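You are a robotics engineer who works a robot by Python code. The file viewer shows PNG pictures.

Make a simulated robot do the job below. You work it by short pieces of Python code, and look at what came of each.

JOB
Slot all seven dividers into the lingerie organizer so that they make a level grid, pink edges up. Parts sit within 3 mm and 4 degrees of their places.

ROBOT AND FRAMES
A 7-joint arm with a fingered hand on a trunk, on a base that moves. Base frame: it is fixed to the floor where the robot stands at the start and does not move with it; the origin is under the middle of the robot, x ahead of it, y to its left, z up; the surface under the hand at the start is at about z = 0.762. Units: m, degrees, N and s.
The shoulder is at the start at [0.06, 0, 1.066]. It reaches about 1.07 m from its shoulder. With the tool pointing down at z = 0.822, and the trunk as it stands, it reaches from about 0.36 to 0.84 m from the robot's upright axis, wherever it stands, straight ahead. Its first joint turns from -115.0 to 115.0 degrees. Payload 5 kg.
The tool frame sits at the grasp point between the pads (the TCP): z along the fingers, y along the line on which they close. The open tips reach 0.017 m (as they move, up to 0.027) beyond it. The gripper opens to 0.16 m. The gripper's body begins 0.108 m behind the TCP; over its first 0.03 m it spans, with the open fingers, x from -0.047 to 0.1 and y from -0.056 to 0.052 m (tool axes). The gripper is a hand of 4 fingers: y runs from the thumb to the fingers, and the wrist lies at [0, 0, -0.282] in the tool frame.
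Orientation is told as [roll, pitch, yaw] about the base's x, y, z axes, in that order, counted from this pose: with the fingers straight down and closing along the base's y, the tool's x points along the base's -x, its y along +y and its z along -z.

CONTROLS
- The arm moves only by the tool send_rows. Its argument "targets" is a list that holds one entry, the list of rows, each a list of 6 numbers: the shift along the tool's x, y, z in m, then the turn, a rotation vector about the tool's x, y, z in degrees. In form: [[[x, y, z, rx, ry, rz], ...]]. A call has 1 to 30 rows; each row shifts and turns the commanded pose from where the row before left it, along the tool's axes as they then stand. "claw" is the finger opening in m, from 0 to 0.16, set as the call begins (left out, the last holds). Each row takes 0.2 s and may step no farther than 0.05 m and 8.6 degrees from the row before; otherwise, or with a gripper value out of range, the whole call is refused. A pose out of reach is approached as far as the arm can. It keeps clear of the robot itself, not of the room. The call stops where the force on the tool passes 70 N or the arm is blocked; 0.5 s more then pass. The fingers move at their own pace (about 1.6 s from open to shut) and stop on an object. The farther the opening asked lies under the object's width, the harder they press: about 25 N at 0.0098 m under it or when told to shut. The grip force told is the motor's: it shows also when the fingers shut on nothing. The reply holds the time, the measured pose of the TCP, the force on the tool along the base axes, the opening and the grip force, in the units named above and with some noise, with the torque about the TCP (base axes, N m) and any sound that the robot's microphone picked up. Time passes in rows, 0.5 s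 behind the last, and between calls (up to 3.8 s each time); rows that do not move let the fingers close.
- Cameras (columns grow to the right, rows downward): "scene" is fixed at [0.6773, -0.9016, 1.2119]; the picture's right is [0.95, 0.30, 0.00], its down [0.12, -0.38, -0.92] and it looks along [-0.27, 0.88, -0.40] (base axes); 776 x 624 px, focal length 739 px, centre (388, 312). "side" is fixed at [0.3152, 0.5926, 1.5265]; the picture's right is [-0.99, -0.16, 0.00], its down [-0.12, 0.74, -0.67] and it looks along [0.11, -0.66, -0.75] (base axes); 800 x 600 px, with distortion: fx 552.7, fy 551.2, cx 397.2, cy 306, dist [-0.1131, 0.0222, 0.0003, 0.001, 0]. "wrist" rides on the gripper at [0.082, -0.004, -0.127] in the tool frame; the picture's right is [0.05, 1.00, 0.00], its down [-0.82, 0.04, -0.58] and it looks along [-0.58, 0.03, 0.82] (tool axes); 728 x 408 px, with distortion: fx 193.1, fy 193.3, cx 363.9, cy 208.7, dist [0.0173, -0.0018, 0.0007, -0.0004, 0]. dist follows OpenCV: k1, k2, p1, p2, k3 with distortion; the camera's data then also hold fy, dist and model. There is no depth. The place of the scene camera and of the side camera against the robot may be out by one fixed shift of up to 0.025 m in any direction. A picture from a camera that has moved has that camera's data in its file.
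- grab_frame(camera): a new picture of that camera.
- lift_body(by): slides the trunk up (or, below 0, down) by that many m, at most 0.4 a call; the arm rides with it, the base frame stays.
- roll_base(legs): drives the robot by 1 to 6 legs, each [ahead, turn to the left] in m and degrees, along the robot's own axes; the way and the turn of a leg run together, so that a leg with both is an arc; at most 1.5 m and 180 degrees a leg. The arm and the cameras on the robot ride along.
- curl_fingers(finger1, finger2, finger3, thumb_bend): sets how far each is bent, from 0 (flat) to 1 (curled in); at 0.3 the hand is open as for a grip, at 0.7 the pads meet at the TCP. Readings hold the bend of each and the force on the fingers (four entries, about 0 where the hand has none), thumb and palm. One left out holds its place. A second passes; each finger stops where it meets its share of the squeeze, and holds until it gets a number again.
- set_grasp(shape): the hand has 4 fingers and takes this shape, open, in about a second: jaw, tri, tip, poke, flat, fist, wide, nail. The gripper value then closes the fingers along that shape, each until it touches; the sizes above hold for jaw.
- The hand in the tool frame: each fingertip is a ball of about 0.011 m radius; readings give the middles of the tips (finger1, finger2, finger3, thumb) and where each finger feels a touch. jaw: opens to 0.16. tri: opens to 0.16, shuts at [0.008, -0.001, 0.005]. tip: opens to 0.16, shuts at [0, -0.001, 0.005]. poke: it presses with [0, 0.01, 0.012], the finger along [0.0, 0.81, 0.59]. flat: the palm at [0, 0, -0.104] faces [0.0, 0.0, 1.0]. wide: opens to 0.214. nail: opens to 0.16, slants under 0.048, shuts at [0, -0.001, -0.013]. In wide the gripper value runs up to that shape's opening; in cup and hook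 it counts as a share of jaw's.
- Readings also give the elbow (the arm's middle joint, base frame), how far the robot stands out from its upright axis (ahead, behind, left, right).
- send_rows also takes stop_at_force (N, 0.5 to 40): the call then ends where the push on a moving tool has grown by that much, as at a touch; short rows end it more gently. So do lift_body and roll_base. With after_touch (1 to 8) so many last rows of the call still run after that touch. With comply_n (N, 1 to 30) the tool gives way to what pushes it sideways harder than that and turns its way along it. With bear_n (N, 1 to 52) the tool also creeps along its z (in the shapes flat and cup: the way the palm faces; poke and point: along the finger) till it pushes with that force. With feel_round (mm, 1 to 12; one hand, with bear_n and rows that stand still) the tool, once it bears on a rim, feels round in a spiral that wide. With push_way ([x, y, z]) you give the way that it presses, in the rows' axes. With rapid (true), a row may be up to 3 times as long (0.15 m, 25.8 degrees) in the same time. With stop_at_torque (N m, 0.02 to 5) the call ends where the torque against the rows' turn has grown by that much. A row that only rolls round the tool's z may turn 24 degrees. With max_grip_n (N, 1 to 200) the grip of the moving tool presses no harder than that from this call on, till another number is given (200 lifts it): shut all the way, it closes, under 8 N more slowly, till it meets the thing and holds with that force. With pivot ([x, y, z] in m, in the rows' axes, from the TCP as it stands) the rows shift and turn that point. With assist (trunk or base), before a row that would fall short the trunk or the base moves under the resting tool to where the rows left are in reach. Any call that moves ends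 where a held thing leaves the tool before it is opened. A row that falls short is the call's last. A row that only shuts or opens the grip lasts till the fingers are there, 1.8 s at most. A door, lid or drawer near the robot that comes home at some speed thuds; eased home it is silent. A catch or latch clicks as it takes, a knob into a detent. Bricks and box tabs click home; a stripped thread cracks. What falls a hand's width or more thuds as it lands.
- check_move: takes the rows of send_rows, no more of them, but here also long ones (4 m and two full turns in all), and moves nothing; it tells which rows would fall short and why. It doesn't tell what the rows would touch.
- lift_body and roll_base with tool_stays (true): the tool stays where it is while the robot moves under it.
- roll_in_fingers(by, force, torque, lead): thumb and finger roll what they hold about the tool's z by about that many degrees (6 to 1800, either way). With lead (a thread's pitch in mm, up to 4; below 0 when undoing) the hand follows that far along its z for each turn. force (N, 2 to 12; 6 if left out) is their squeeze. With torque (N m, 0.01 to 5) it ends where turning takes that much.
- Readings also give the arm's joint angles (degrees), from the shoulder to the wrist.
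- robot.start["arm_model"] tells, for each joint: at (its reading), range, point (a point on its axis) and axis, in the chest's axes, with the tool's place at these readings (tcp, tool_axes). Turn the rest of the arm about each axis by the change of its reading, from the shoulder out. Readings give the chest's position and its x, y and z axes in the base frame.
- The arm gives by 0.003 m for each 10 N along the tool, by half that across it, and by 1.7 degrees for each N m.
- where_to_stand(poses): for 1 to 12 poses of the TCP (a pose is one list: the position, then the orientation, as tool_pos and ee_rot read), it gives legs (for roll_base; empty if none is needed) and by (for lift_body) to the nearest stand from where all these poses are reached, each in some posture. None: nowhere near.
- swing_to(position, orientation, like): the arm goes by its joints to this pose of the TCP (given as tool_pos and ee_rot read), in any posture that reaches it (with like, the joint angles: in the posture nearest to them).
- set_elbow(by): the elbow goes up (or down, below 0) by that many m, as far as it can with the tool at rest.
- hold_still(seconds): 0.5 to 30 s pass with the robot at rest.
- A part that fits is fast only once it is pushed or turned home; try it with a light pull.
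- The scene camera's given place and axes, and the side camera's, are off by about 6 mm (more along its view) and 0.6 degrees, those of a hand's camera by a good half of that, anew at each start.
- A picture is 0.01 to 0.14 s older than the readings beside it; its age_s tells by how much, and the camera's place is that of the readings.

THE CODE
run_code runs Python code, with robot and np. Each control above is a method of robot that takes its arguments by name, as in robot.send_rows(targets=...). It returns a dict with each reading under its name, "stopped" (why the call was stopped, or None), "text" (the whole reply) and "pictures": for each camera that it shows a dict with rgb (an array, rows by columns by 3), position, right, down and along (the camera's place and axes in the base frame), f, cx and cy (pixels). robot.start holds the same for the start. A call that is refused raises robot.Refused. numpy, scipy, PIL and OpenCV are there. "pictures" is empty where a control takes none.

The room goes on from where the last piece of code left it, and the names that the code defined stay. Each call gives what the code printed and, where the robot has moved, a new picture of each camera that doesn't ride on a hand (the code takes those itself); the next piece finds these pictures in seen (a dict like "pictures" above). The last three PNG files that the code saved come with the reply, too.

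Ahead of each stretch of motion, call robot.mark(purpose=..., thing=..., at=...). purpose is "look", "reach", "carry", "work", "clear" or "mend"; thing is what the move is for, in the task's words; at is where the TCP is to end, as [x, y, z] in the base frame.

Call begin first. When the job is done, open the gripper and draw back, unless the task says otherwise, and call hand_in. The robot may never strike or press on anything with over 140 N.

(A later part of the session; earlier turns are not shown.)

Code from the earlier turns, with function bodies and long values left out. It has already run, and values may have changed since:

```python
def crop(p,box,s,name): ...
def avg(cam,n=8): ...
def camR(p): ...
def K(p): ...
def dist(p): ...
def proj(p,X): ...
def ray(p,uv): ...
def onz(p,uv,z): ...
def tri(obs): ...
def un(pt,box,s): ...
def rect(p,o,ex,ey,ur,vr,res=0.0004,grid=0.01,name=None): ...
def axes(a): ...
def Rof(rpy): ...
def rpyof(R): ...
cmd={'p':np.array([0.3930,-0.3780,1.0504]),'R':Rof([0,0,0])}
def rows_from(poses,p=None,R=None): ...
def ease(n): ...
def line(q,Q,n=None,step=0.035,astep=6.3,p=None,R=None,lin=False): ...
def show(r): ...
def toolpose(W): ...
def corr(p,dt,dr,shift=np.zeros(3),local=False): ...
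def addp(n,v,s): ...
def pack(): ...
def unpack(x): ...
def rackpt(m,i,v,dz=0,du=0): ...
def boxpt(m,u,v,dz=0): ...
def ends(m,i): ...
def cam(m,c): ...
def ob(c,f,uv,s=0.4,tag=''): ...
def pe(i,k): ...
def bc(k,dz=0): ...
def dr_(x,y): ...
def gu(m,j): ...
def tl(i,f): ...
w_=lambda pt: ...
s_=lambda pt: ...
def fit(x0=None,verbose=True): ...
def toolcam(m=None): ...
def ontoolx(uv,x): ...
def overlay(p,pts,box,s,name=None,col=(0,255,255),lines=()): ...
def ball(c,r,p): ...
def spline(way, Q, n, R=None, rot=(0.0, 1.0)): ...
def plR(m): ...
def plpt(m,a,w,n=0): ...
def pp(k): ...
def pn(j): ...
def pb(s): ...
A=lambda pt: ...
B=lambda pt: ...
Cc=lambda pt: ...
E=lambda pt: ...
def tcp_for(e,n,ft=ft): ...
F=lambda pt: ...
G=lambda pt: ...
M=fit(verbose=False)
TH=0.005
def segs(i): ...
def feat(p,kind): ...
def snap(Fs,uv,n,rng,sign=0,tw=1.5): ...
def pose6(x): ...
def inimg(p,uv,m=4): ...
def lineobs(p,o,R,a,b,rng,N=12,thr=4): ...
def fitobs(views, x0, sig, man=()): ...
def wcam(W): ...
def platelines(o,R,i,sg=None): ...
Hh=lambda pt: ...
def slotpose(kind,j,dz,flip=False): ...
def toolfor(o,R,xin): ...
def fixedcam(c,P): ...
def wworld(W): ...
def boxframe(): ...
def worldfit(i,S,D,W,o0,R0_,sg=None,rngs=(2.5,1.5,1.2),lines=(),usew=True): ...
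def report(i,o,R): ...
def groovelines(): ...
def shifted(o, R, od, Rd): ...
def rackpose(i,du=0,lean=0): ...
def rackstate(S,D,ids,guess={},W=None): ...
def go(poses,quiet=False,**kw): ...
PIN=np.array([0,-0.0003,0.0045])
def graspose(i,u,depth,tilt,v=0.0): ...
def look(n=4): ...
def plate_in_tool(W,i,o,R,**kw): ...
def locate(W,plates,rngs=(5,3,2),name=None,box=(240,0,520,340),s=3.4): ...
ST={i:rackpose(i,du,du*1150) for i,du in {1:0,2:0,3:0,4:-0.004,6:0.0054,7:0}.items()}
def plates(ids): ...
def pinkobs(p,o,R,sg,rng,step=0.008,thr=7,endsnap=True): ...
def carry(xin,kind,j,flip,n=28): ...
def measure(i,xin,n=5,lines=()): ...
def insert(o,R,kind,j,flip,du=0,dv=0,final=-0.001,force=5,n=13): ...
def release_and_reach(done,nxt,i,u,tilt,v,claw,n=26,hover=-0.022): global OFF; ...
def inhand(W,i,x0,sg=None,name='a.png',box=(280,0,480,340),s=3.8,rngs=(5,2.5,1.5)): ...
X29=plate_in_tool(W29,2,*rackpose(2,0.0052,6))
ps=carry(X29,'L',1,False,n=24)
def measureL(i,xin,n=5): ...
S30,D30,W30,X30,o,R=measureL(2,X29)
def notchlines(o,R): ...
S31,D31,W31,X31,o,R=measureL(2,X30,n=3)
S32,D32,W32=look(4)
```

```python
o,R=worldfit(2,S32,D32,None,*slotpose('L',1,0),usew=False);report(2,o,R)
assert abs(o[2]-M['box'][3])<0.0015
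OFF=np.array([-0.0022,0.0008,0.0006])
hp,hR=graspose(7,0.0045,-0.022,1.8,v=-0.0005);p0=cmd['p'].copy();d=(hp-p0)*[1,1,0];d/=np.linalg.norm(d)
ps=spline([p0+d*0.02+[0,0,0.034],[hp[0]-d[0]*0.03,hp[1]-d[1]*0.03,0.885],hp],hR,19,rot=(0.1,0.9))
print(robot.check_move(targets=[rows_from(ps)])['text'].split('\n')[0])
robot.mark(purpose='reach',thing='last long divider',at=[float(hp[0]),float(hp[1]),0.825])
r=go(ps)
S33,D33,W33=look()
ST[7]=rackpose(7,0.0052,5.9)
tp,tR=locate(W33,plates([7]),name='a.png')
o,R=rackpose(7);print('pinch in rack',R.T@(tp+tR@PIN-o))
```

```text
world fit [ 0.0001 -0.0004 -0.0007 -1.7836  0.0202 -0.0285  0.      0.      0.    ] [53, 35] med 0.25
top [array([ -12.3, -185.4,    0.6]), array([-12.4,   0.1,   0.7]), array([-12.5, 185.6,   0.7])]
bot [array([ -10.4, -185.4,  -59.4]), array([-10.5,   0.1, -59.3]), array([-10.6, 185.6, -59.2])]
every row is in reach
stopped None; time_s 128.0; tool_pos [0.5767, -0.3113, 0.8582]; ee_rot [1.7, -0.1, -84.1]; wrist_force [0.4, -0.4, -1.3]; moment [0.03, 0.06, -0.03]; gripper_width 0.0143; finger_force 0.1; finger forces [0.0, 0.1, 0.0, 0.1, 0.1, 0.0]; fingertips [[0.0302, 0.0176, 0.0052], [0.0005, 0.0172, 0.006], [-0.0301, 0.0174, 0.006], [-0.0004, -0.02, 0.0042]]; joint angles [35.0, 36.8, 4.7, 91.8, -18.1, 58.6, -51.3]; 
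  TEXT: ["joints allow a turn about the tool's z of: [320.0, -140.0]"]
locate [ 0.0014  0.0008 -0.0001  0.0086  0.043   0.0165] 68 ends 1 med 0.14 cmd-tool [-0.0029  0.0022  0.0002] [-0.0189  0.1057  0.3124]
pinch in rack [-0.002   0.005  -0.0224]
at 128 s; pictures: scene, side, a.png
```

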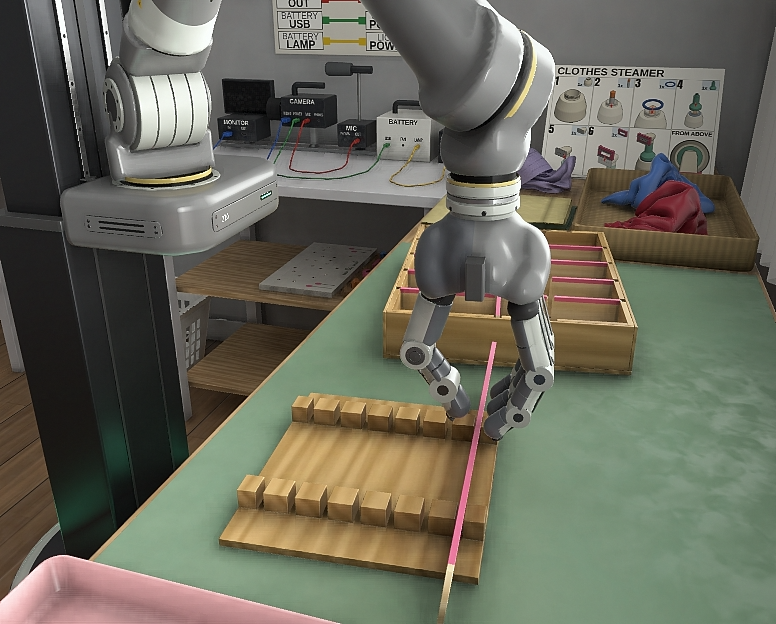

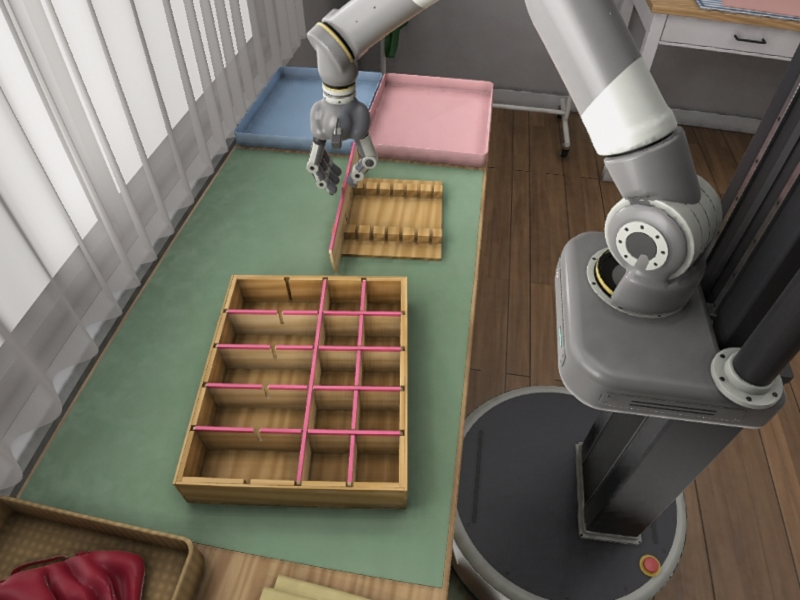

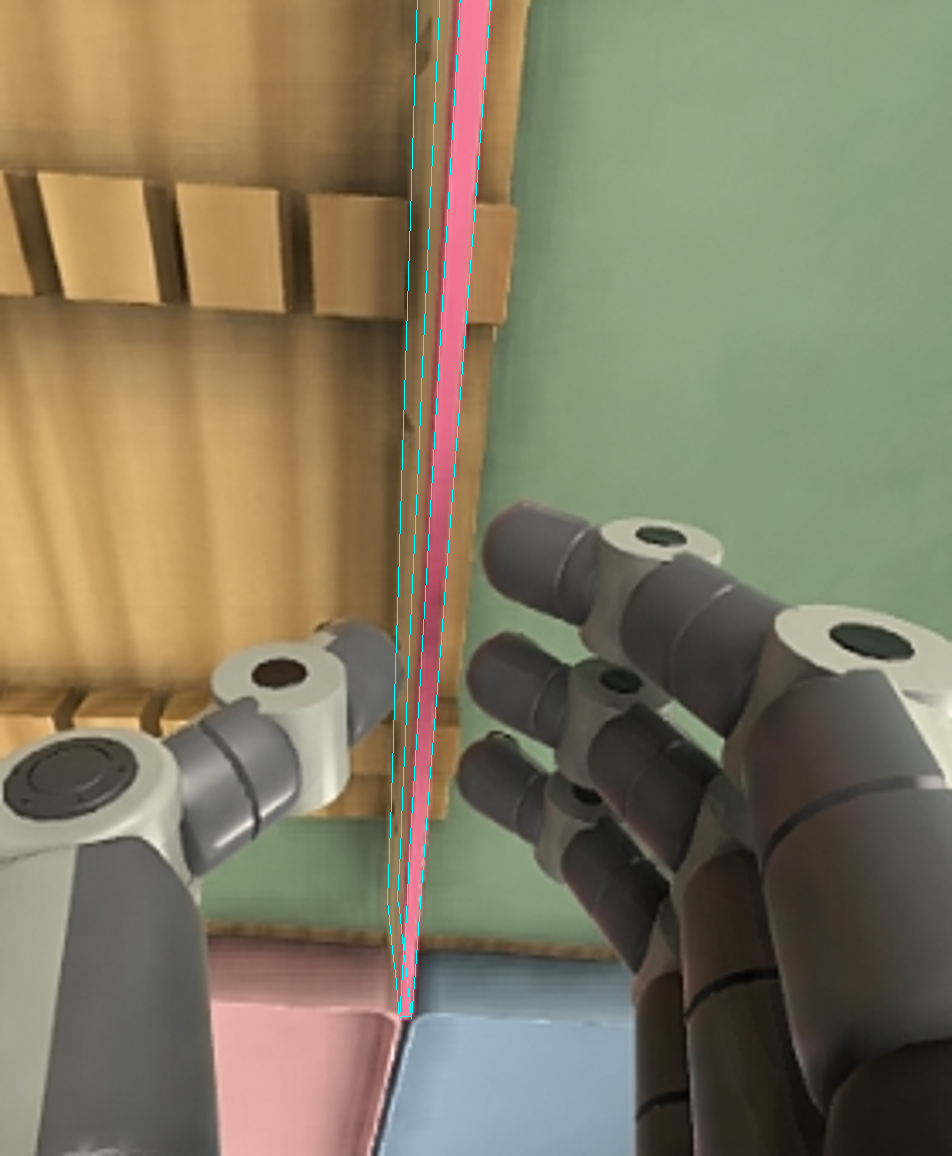

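```python
OFF=np.array([-0.0029,0.0018,0.0002])
r=go(line(*graspose(7,0.0045,0.0095,1.8,v=-0.0005),n=5),stop_at_force=5)
if r['stopped'] is None: r=go([(cmd['p'],cmd['R'])]*2,claw=0.0,max_grip_n=20)
W34=avg('wrist',3)
X34=plate_in_tool(W34,7,*rackpose(7,0.0052,6))
```

```text
stopped None; time_s 129.7; tool_pos [0.5739, -0.3099, 0.825]; ee_rot [1.7, -0.1, -84.1]; wrist_force [0.2, -0.4, 0.9]; moment [-0.02, -0.02, 0.01]; gripper_width 0.0143; finger_force 0.0; finger forces [0.0, 0.0, 0.1, 0.1, 0.1, 0.1]; fingertips [[0.0302, 0.0176, 0.0052], [0.0005, 0.0172, 0.006], [-0.0301, 0.0174, 0.006], [-0.0004, -0.02, 0.0042]]; joint angles [34.9, 39.2, 4.6, 93.0, -17.1, 54.1, -49.7]; 
  TEXT: ["joints allow a turn about the tool's z of: [320.0, -140.0]"]
stopped None; time_s 131.0; tool_pos [0.5737, -0.31, 0.825]; ee_rot [1.7, -0.1, -84.2]; wrist_force [-0.4, 0.6, -0.5]; moment [0.0, -0.01, -0.01]; gripper_width 0.0; finger_force 20.2; finger forces [6.4, 5.5, 5.5, 0.1, 17.9, 0.0]; fingertips [[0.0293, 0.0109, 0.0058], [0.0001, 0.0108, 0.0057], [-0.0307, 0.0105, 0.0057], [-0.0002, -0.0114, 0.0036]]; joint angles [34.9, 39.2, 4.6, 93.0, -17.1, 54.1, -49.7]; 
  TEXT: ['mean force: [0.0, 0.0, 0.39]', 'touch: [[0.0307, 0.0028, 0.0055], [0.0003, 0.0026, 0.0044], [-0.0295, 0.0014, 0.0048], [-0.0003, -0.0029, 0.0051]]', "joints allow a turn about the tool's z of: [320.0, -140.0]"]
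expected [-0.0002  0.0019 -0.006   7.7321  0.1703  0.2194]
in hand [-0.0024  0.0018 -0.0046  8.3709  0.2187  0.2012] med 0.21 64
at 131 s; pictures: scene, side, a.png
```

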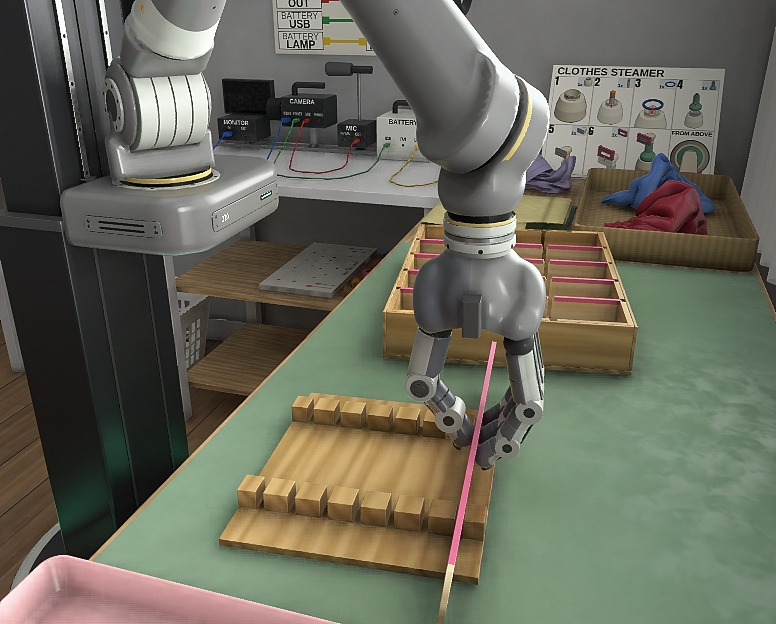

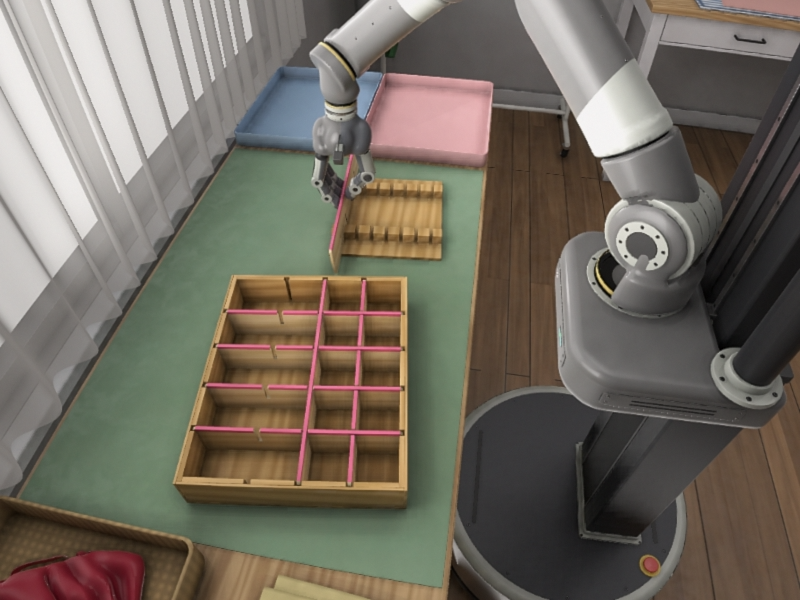

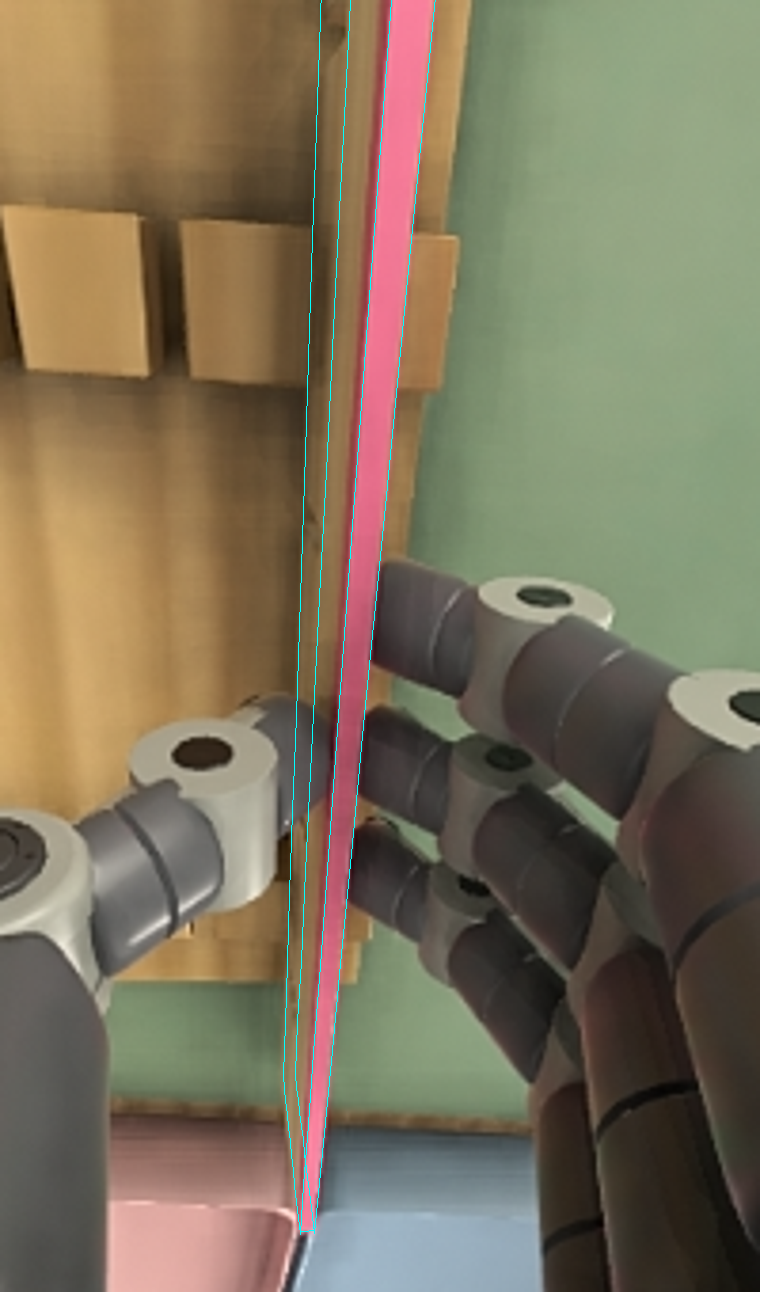

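```python
X34[0]=0.0005;X34[2]=-0.0052;X34[3]=7.8;X34[4]=-0.2
OFFB=np.array([-0.0018,0.001,0.001])
ps=carry(X34,'L',2,False,n=24)
robot.mark(purpose='carry',thing='last long divider',at=[float(v) for v in ps[-1][0]-[0,0,0.048]])
r=go(ps)
S35,D35,W35,X35,o,R=measureL(7,X34)
overlay(fixedcam('S',S35),[],(490,170,620,345),6.5,'a.png',lines=platelines(o,R,7)+groovelines())
overlay(fixedcam('D',D35),[],(190,360,330,510),8,'b.png',lines=platelines(o,R,7)+groovelines()+notchlines(o,R))
overlay(wworld(W35),[],(280,0,460,340),3.6,'c.png',lines=notchlines(o,R))
```

```text
low end over rim (mm): [-51, -41, -27, -9, 10, 28, 32, 32, 32, 32, 32, 32, 32, 32, 32, 32, 32, 32, 32, 31, 27, 21, 16, 12]
side way (mm): [0, 0, 0, 0, 0, 13, 37, 65, 94] turn [0, 0, 0, 0, 0, 0, 0, 0, 1]
every row is in reach [  7.8004   0.1857 -81.1606]
stopped None; time_s 136.3; tool_pos [0.5867, 0.1431, 0.8943]; ee_rot [7.7, 0.0, -81.1]; wrist_force [0.3, -0.2, -0.9]; moment [0.01, 0.0, 0.0]; gripper_width 0.0007; finger_force 20.3; finger forces [6.4, 6.1, 6.4, 0.0, 18.8, 0.0]; fingertips [[0.0293, 0.0109, 0.0058], [0.0001, 0.0108, 0.0057], [-0.0307, 0.0105, 0.0057], [-0.0002, -0.0114, 0.0036]]; joint angles [-5.8, 23.6, 11.8, 108.6, -21.0, 47.6, 1.3]; 
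  TEXT: ['touch: [[0.0296, 0.0028, 0.0053], [0.0003, 0.0036, 0.005], [-0.0295, 0.003, 0.0048], [0.0001, -0.0017, 0.0055]]', "joints allow a turn about the tool's z of: [280.0, -200.0]"]
in hand [-0.0032  0.0017 -0.0044  7.2576 -0.1836  0.0629] med 0.2 71
by wrist
top [array([  55.1, -187.3,   70.4]), array([54.6, -1.8, 70. ]), array([ 54.1, 183.7,  69.6])]
bot [array([  55.7, -187.4,   10.4]), array([55.2, -1.9, 10. ]), array([ 54.7, 183.6,   9.6])]
world fit [ 0.0003  0.0007 -0.001  -0.2222  0.1487 -0.0132 -0.0009 -0.0008  0.    ] [44, 33, 73] med 0.3
top [array([  55.9, -187. ,   70.9]), array([55.3, -1.5, 71. ]), array([ 54.8, 184. ,  71.1])]
bot [array([  56.7, -187. ,   10.9]), array([56.1, -1.5, 11. ]), array([ 55.6, 184.1,  11.1])]
at 136 s; pictures: scene, side, a.png, b.png, c.png
```

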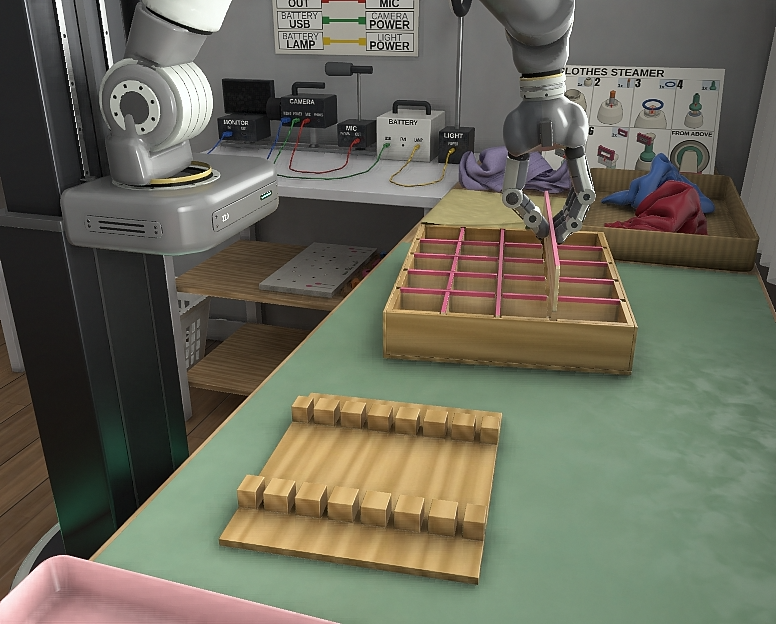

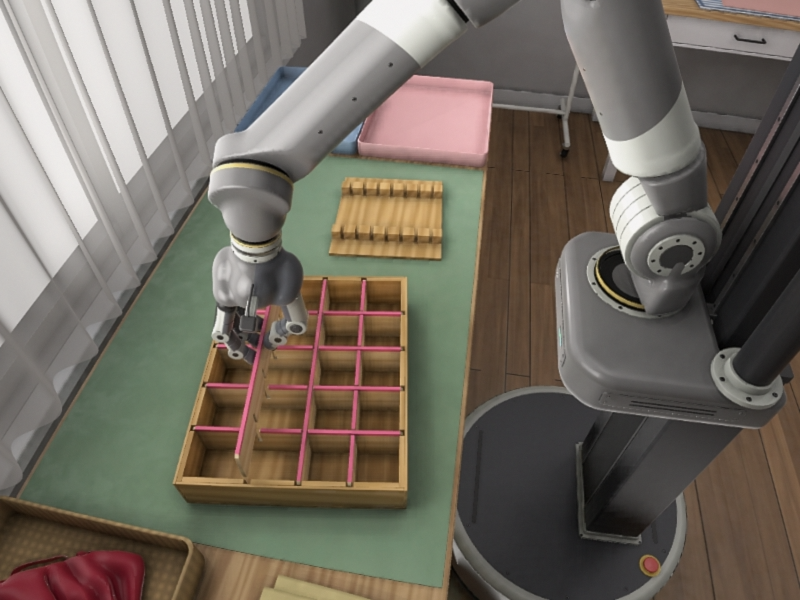

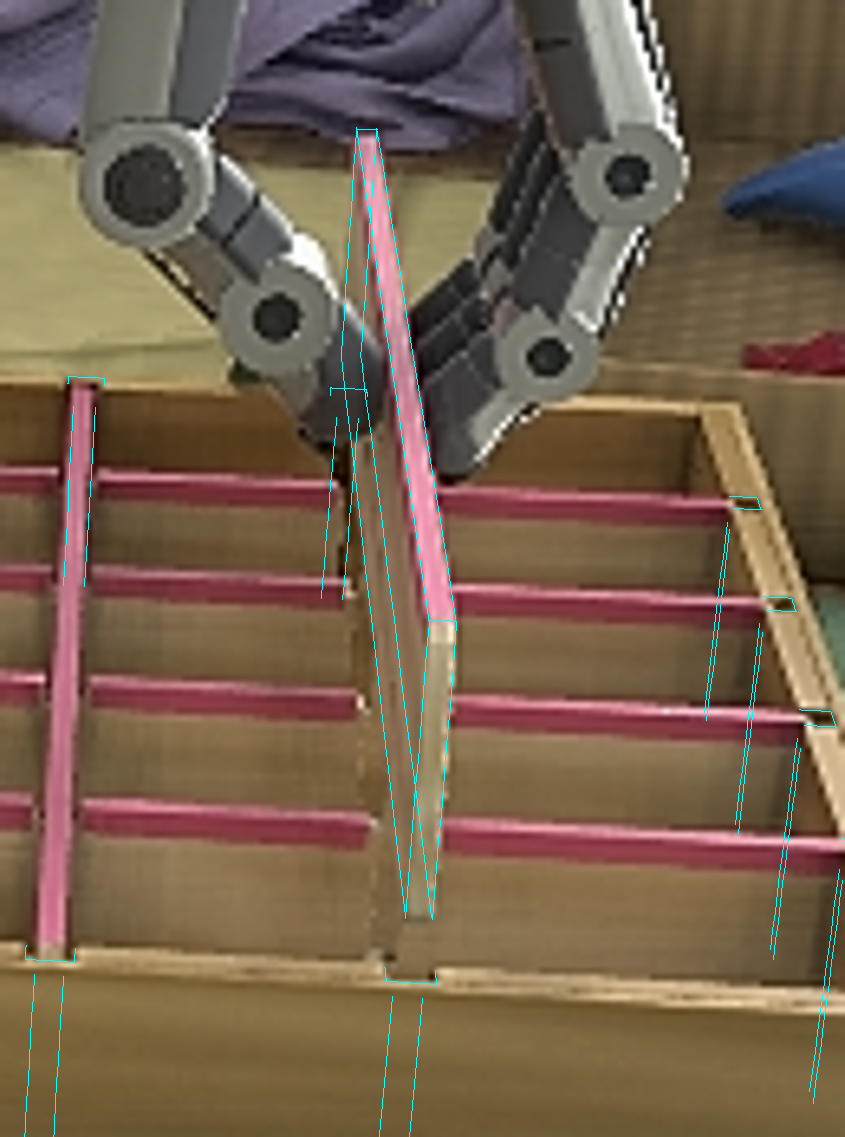

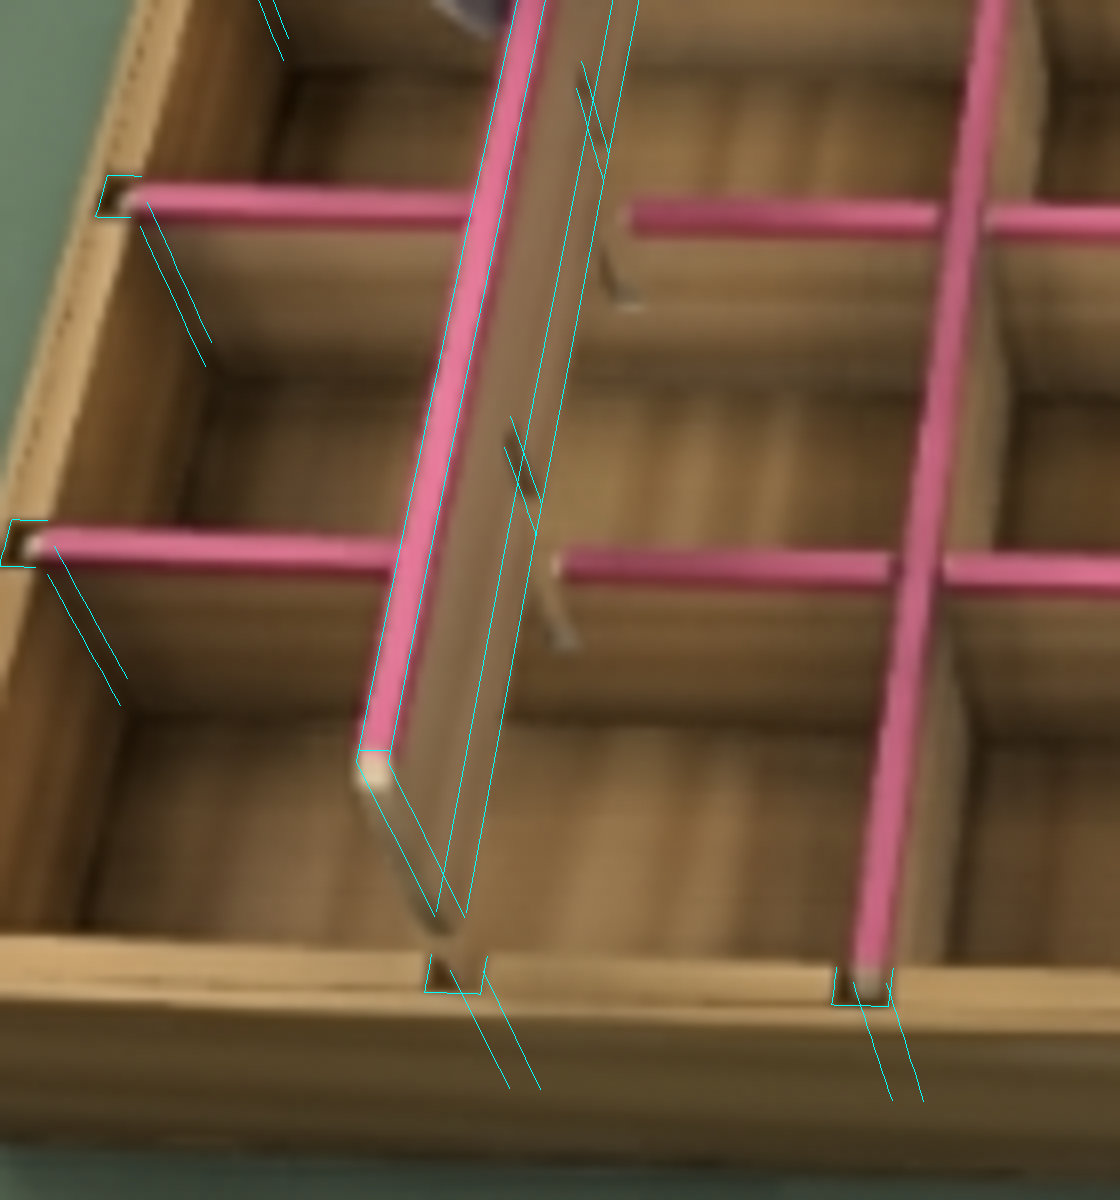

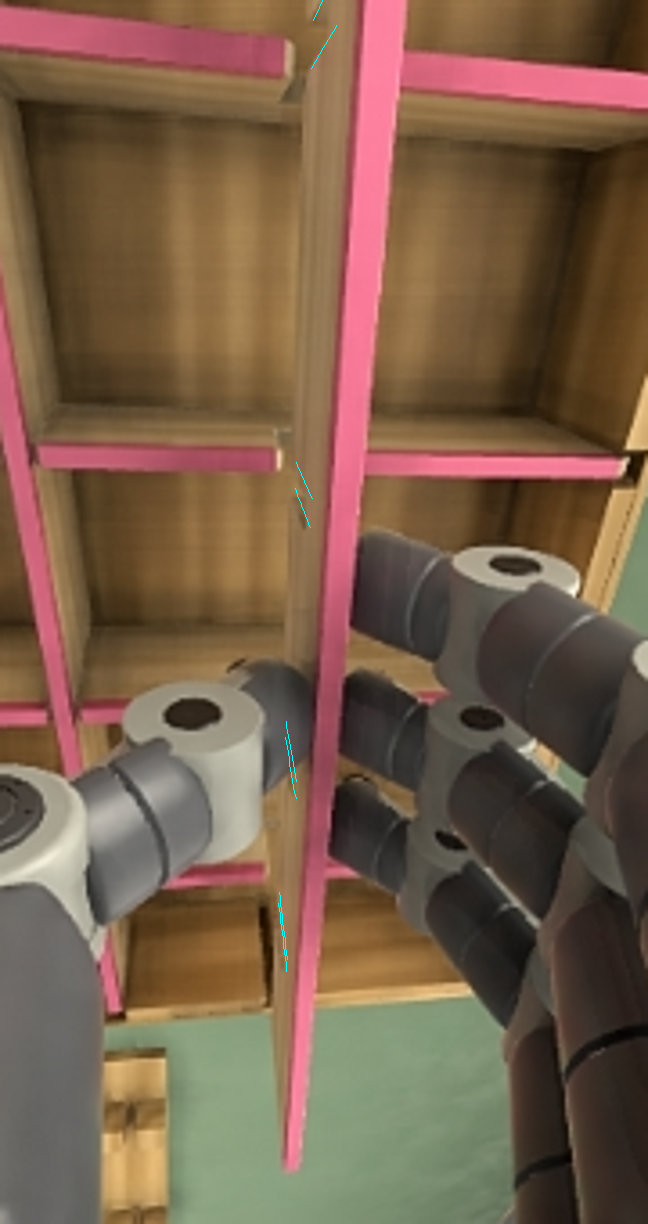

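```python
r=insert(o,R,'L',2,False,du=-0.0003,dv=-0.0003,final=0.0235,force=4,n=9)
S36,D36,W36,X36,o,R=measureL(7,X35,n=3)
crop(S36,(470,190,640,345),6.5,'a.png');crop(D36,(170,260,420,510),4.4,'b.png')
```

```text
stopped None; time_s 138.9; tool_pos [0.5873, 0.145, 0.8473]; ee_rot [6.7, 0.2, -81.2]; wrist_force [0.3, 0.7, 0.2]; moment [-0.02, -0.01, -0.03]; gripper_width 0.0003; finger_force 20.1; finger forces [7.4, 6.6, 5.6, 0.0, 18.4, 0.0]; fingertips [[0.0293, 0.0109, 0.0058], [0.0001, 0.0108, 0.0057], [-0.0307, 0.0105, 0.0057], [-0.0002, -0.0114, 0.0036]]; joint angles [-5.7, 28.6, 12.2, 109.1, -22.2, 42.5, 5.0]; 
  TEXT: ['touch: [[0.0312, 0.0035, 0.0071], [0.0003, 0.0037, 0.0048], [-0.0295, 0.0035, 0.0052], [0.0007, -0.0016, 0.005]]', "joints allow a turn about the tool's z of: [260.0, -200.0]"]
in hand [-0.0014  0.0017 -0.0048  6.2447 -0.2665  0.0331] med 0.2 72
by wrist
top [array([  55.7, -187.2,   23.5]), array([55.2, -1.7, 22.8]), array([ 54.7, 183.8,  22.1])]
bot [array([  56.4, -187.4,  -36.5]), array([ 55.9,  -1.9, -37.2]), array([ 55.4, 183.6, -37.9])]
world fit [ 0.0011  0.0009 -0.0005  0.2788 -0.0425  0.0466 -0.0009 -0.0006  0.0001] [47, 32, 72] med 0.27
top [array([  56.4, -186.1,   24.2]), array([56. , -0.6, 23.4]), array([ 55.7, 184.9,  22.5])]
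bot [array([  56.8, -186.4,  -35.8]), array([ 56.4,  -0.9, -36.6]), array([ 56.1, 184.7, -37.5])]
at 139 s; pictures: scene, side, a.png, b.png
```

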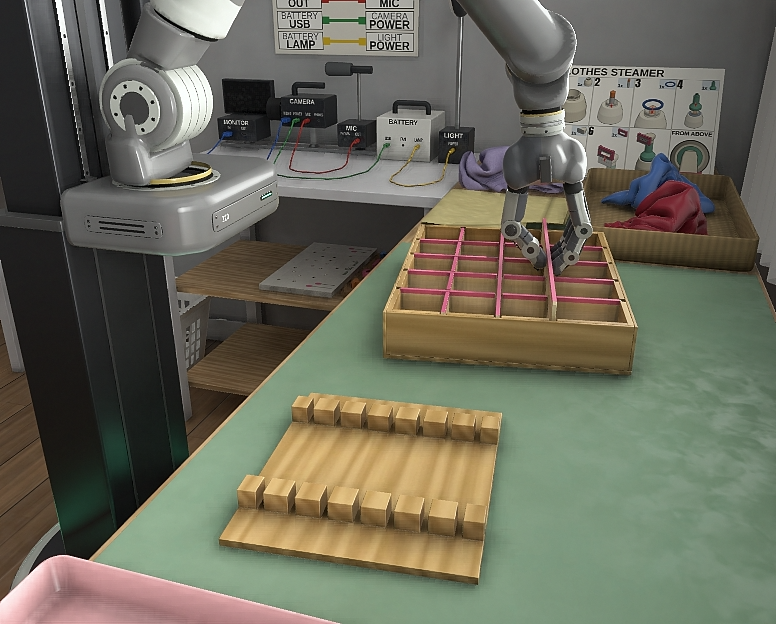

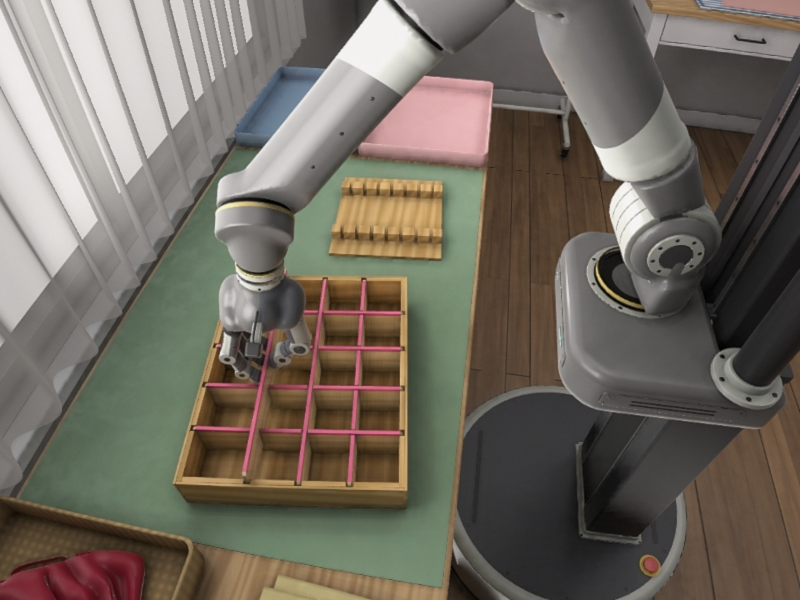

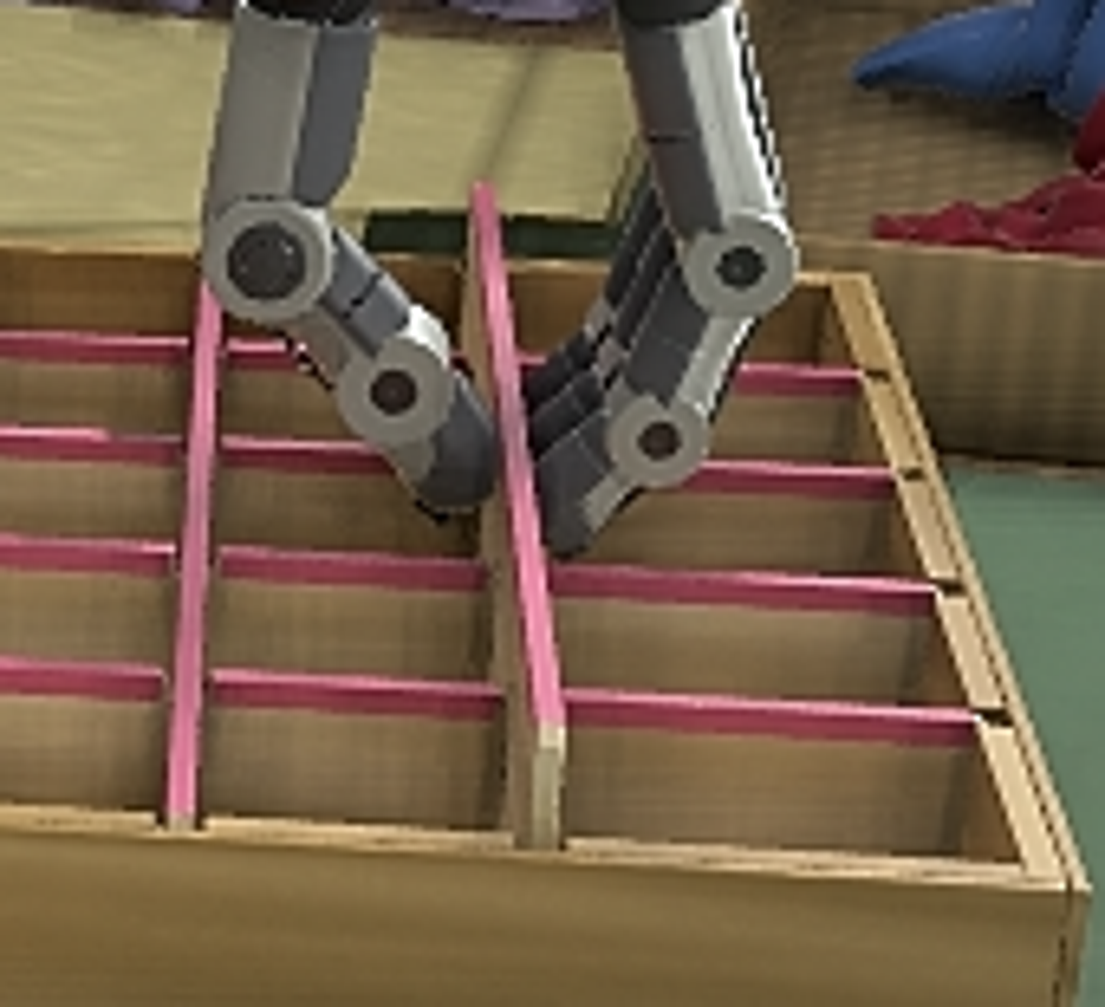

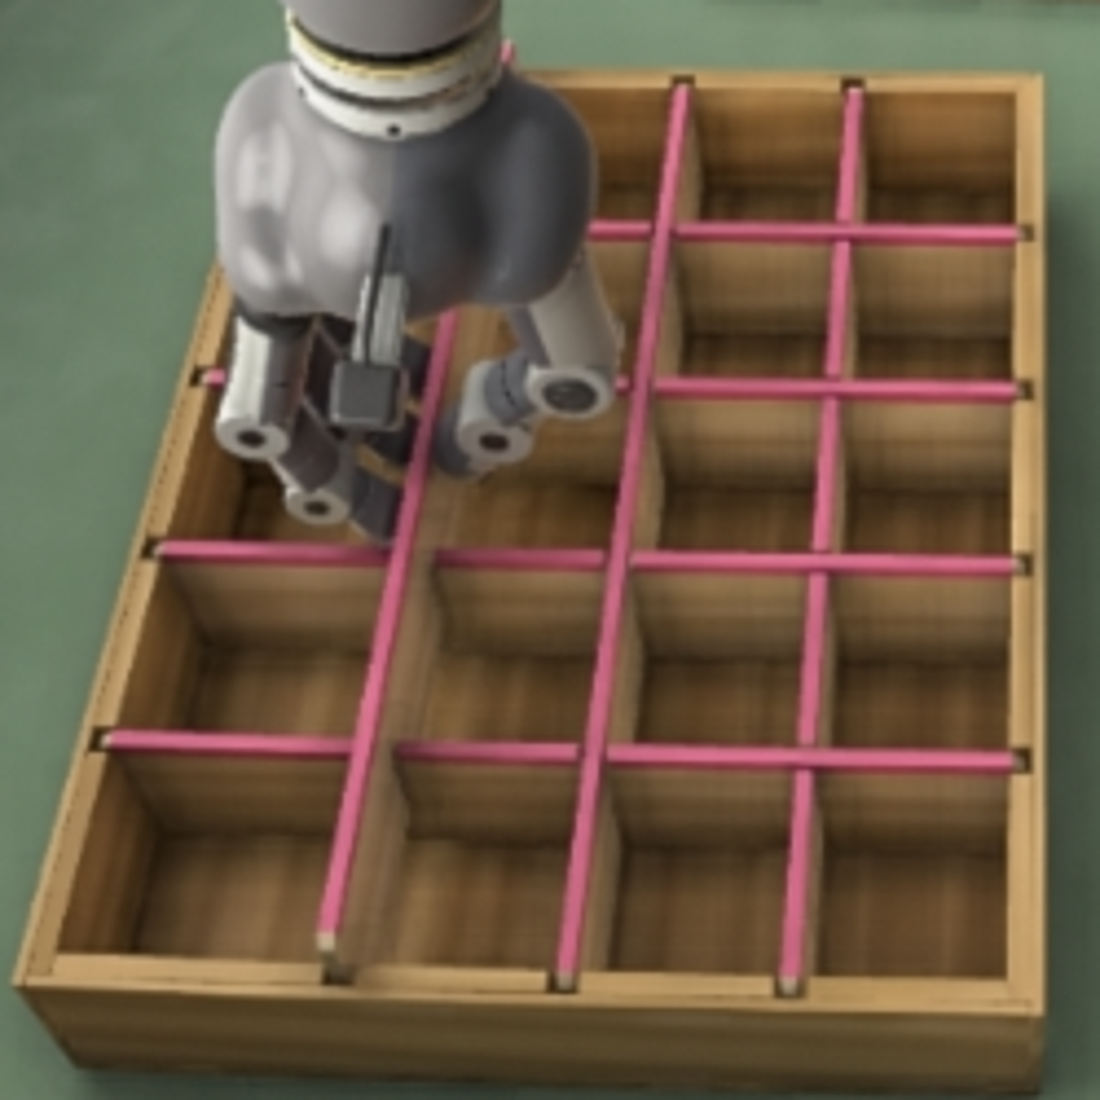

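```python
robot.mark(purpose='clear',thing='last long divider',at=[float(v) for v in cmd['p']+[0,0,0.004]])
r=go([(cmd['p'].copy(),cmd['R'].copy()),(cmd['p']+[0,0,0.004],cmd['R'].copy())],claw=0.014)
S37,D37,W37=look(4)
o,R=worldfit(7,S37,D37,None,*slotpose('L',2,0),usew=False);report(7,o,R)
crop(S37,(470,190,640,345),6.5,'a.png');crop(W37,(200,0,560,340),3.2,'c.png')
```

```text
stopped None; time_s 140.5; tool_pos [0.5877, 0.1453, 0.8525]; ee_rot [6.9, 0.0, -81.2]; wrist_force [-0.1, 0.1, 0.8]; moment [-0.01, 0.01, 0.03]; gripper_width 0.0137; finger_force 0.0; finger forces [0.0, 0.1, 0.0, 0.0, 0.0, 0.1]; fingertips [[0.0301, 0.0174, 0.0076], [0.0001, 0.0164, 0.0059], [-0.0303, 0.0171, 0.0061], [0.0007, -0.0199, 0.0044]]; joint angles [-5.6, 28.1, 12.3, 109.0, -22.2, 43.0, 4.7]; 
  TEXT: ["joints allow a turn about the tool's z of: [270.0, -200.0]"]
world fit [-0.0004  0.0002 -0.     -2.0702 -0.0673 -0.0143  0.      0.      0.    ] [56, 40] med 0.18
top [array([  56.2, -185.9,    0.2]), array([56.2, -0.4,  0. ]), array([ 56.1, 185.1,  -0.2])]
bot [array([  58.4, -186. ,  -59.7]), array([ 58.3,  -0.4, -60. ]), array([ 58.3, 185.1, -60.2])]
at 141 s; pictures: scene, side, a.png, c.png
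```

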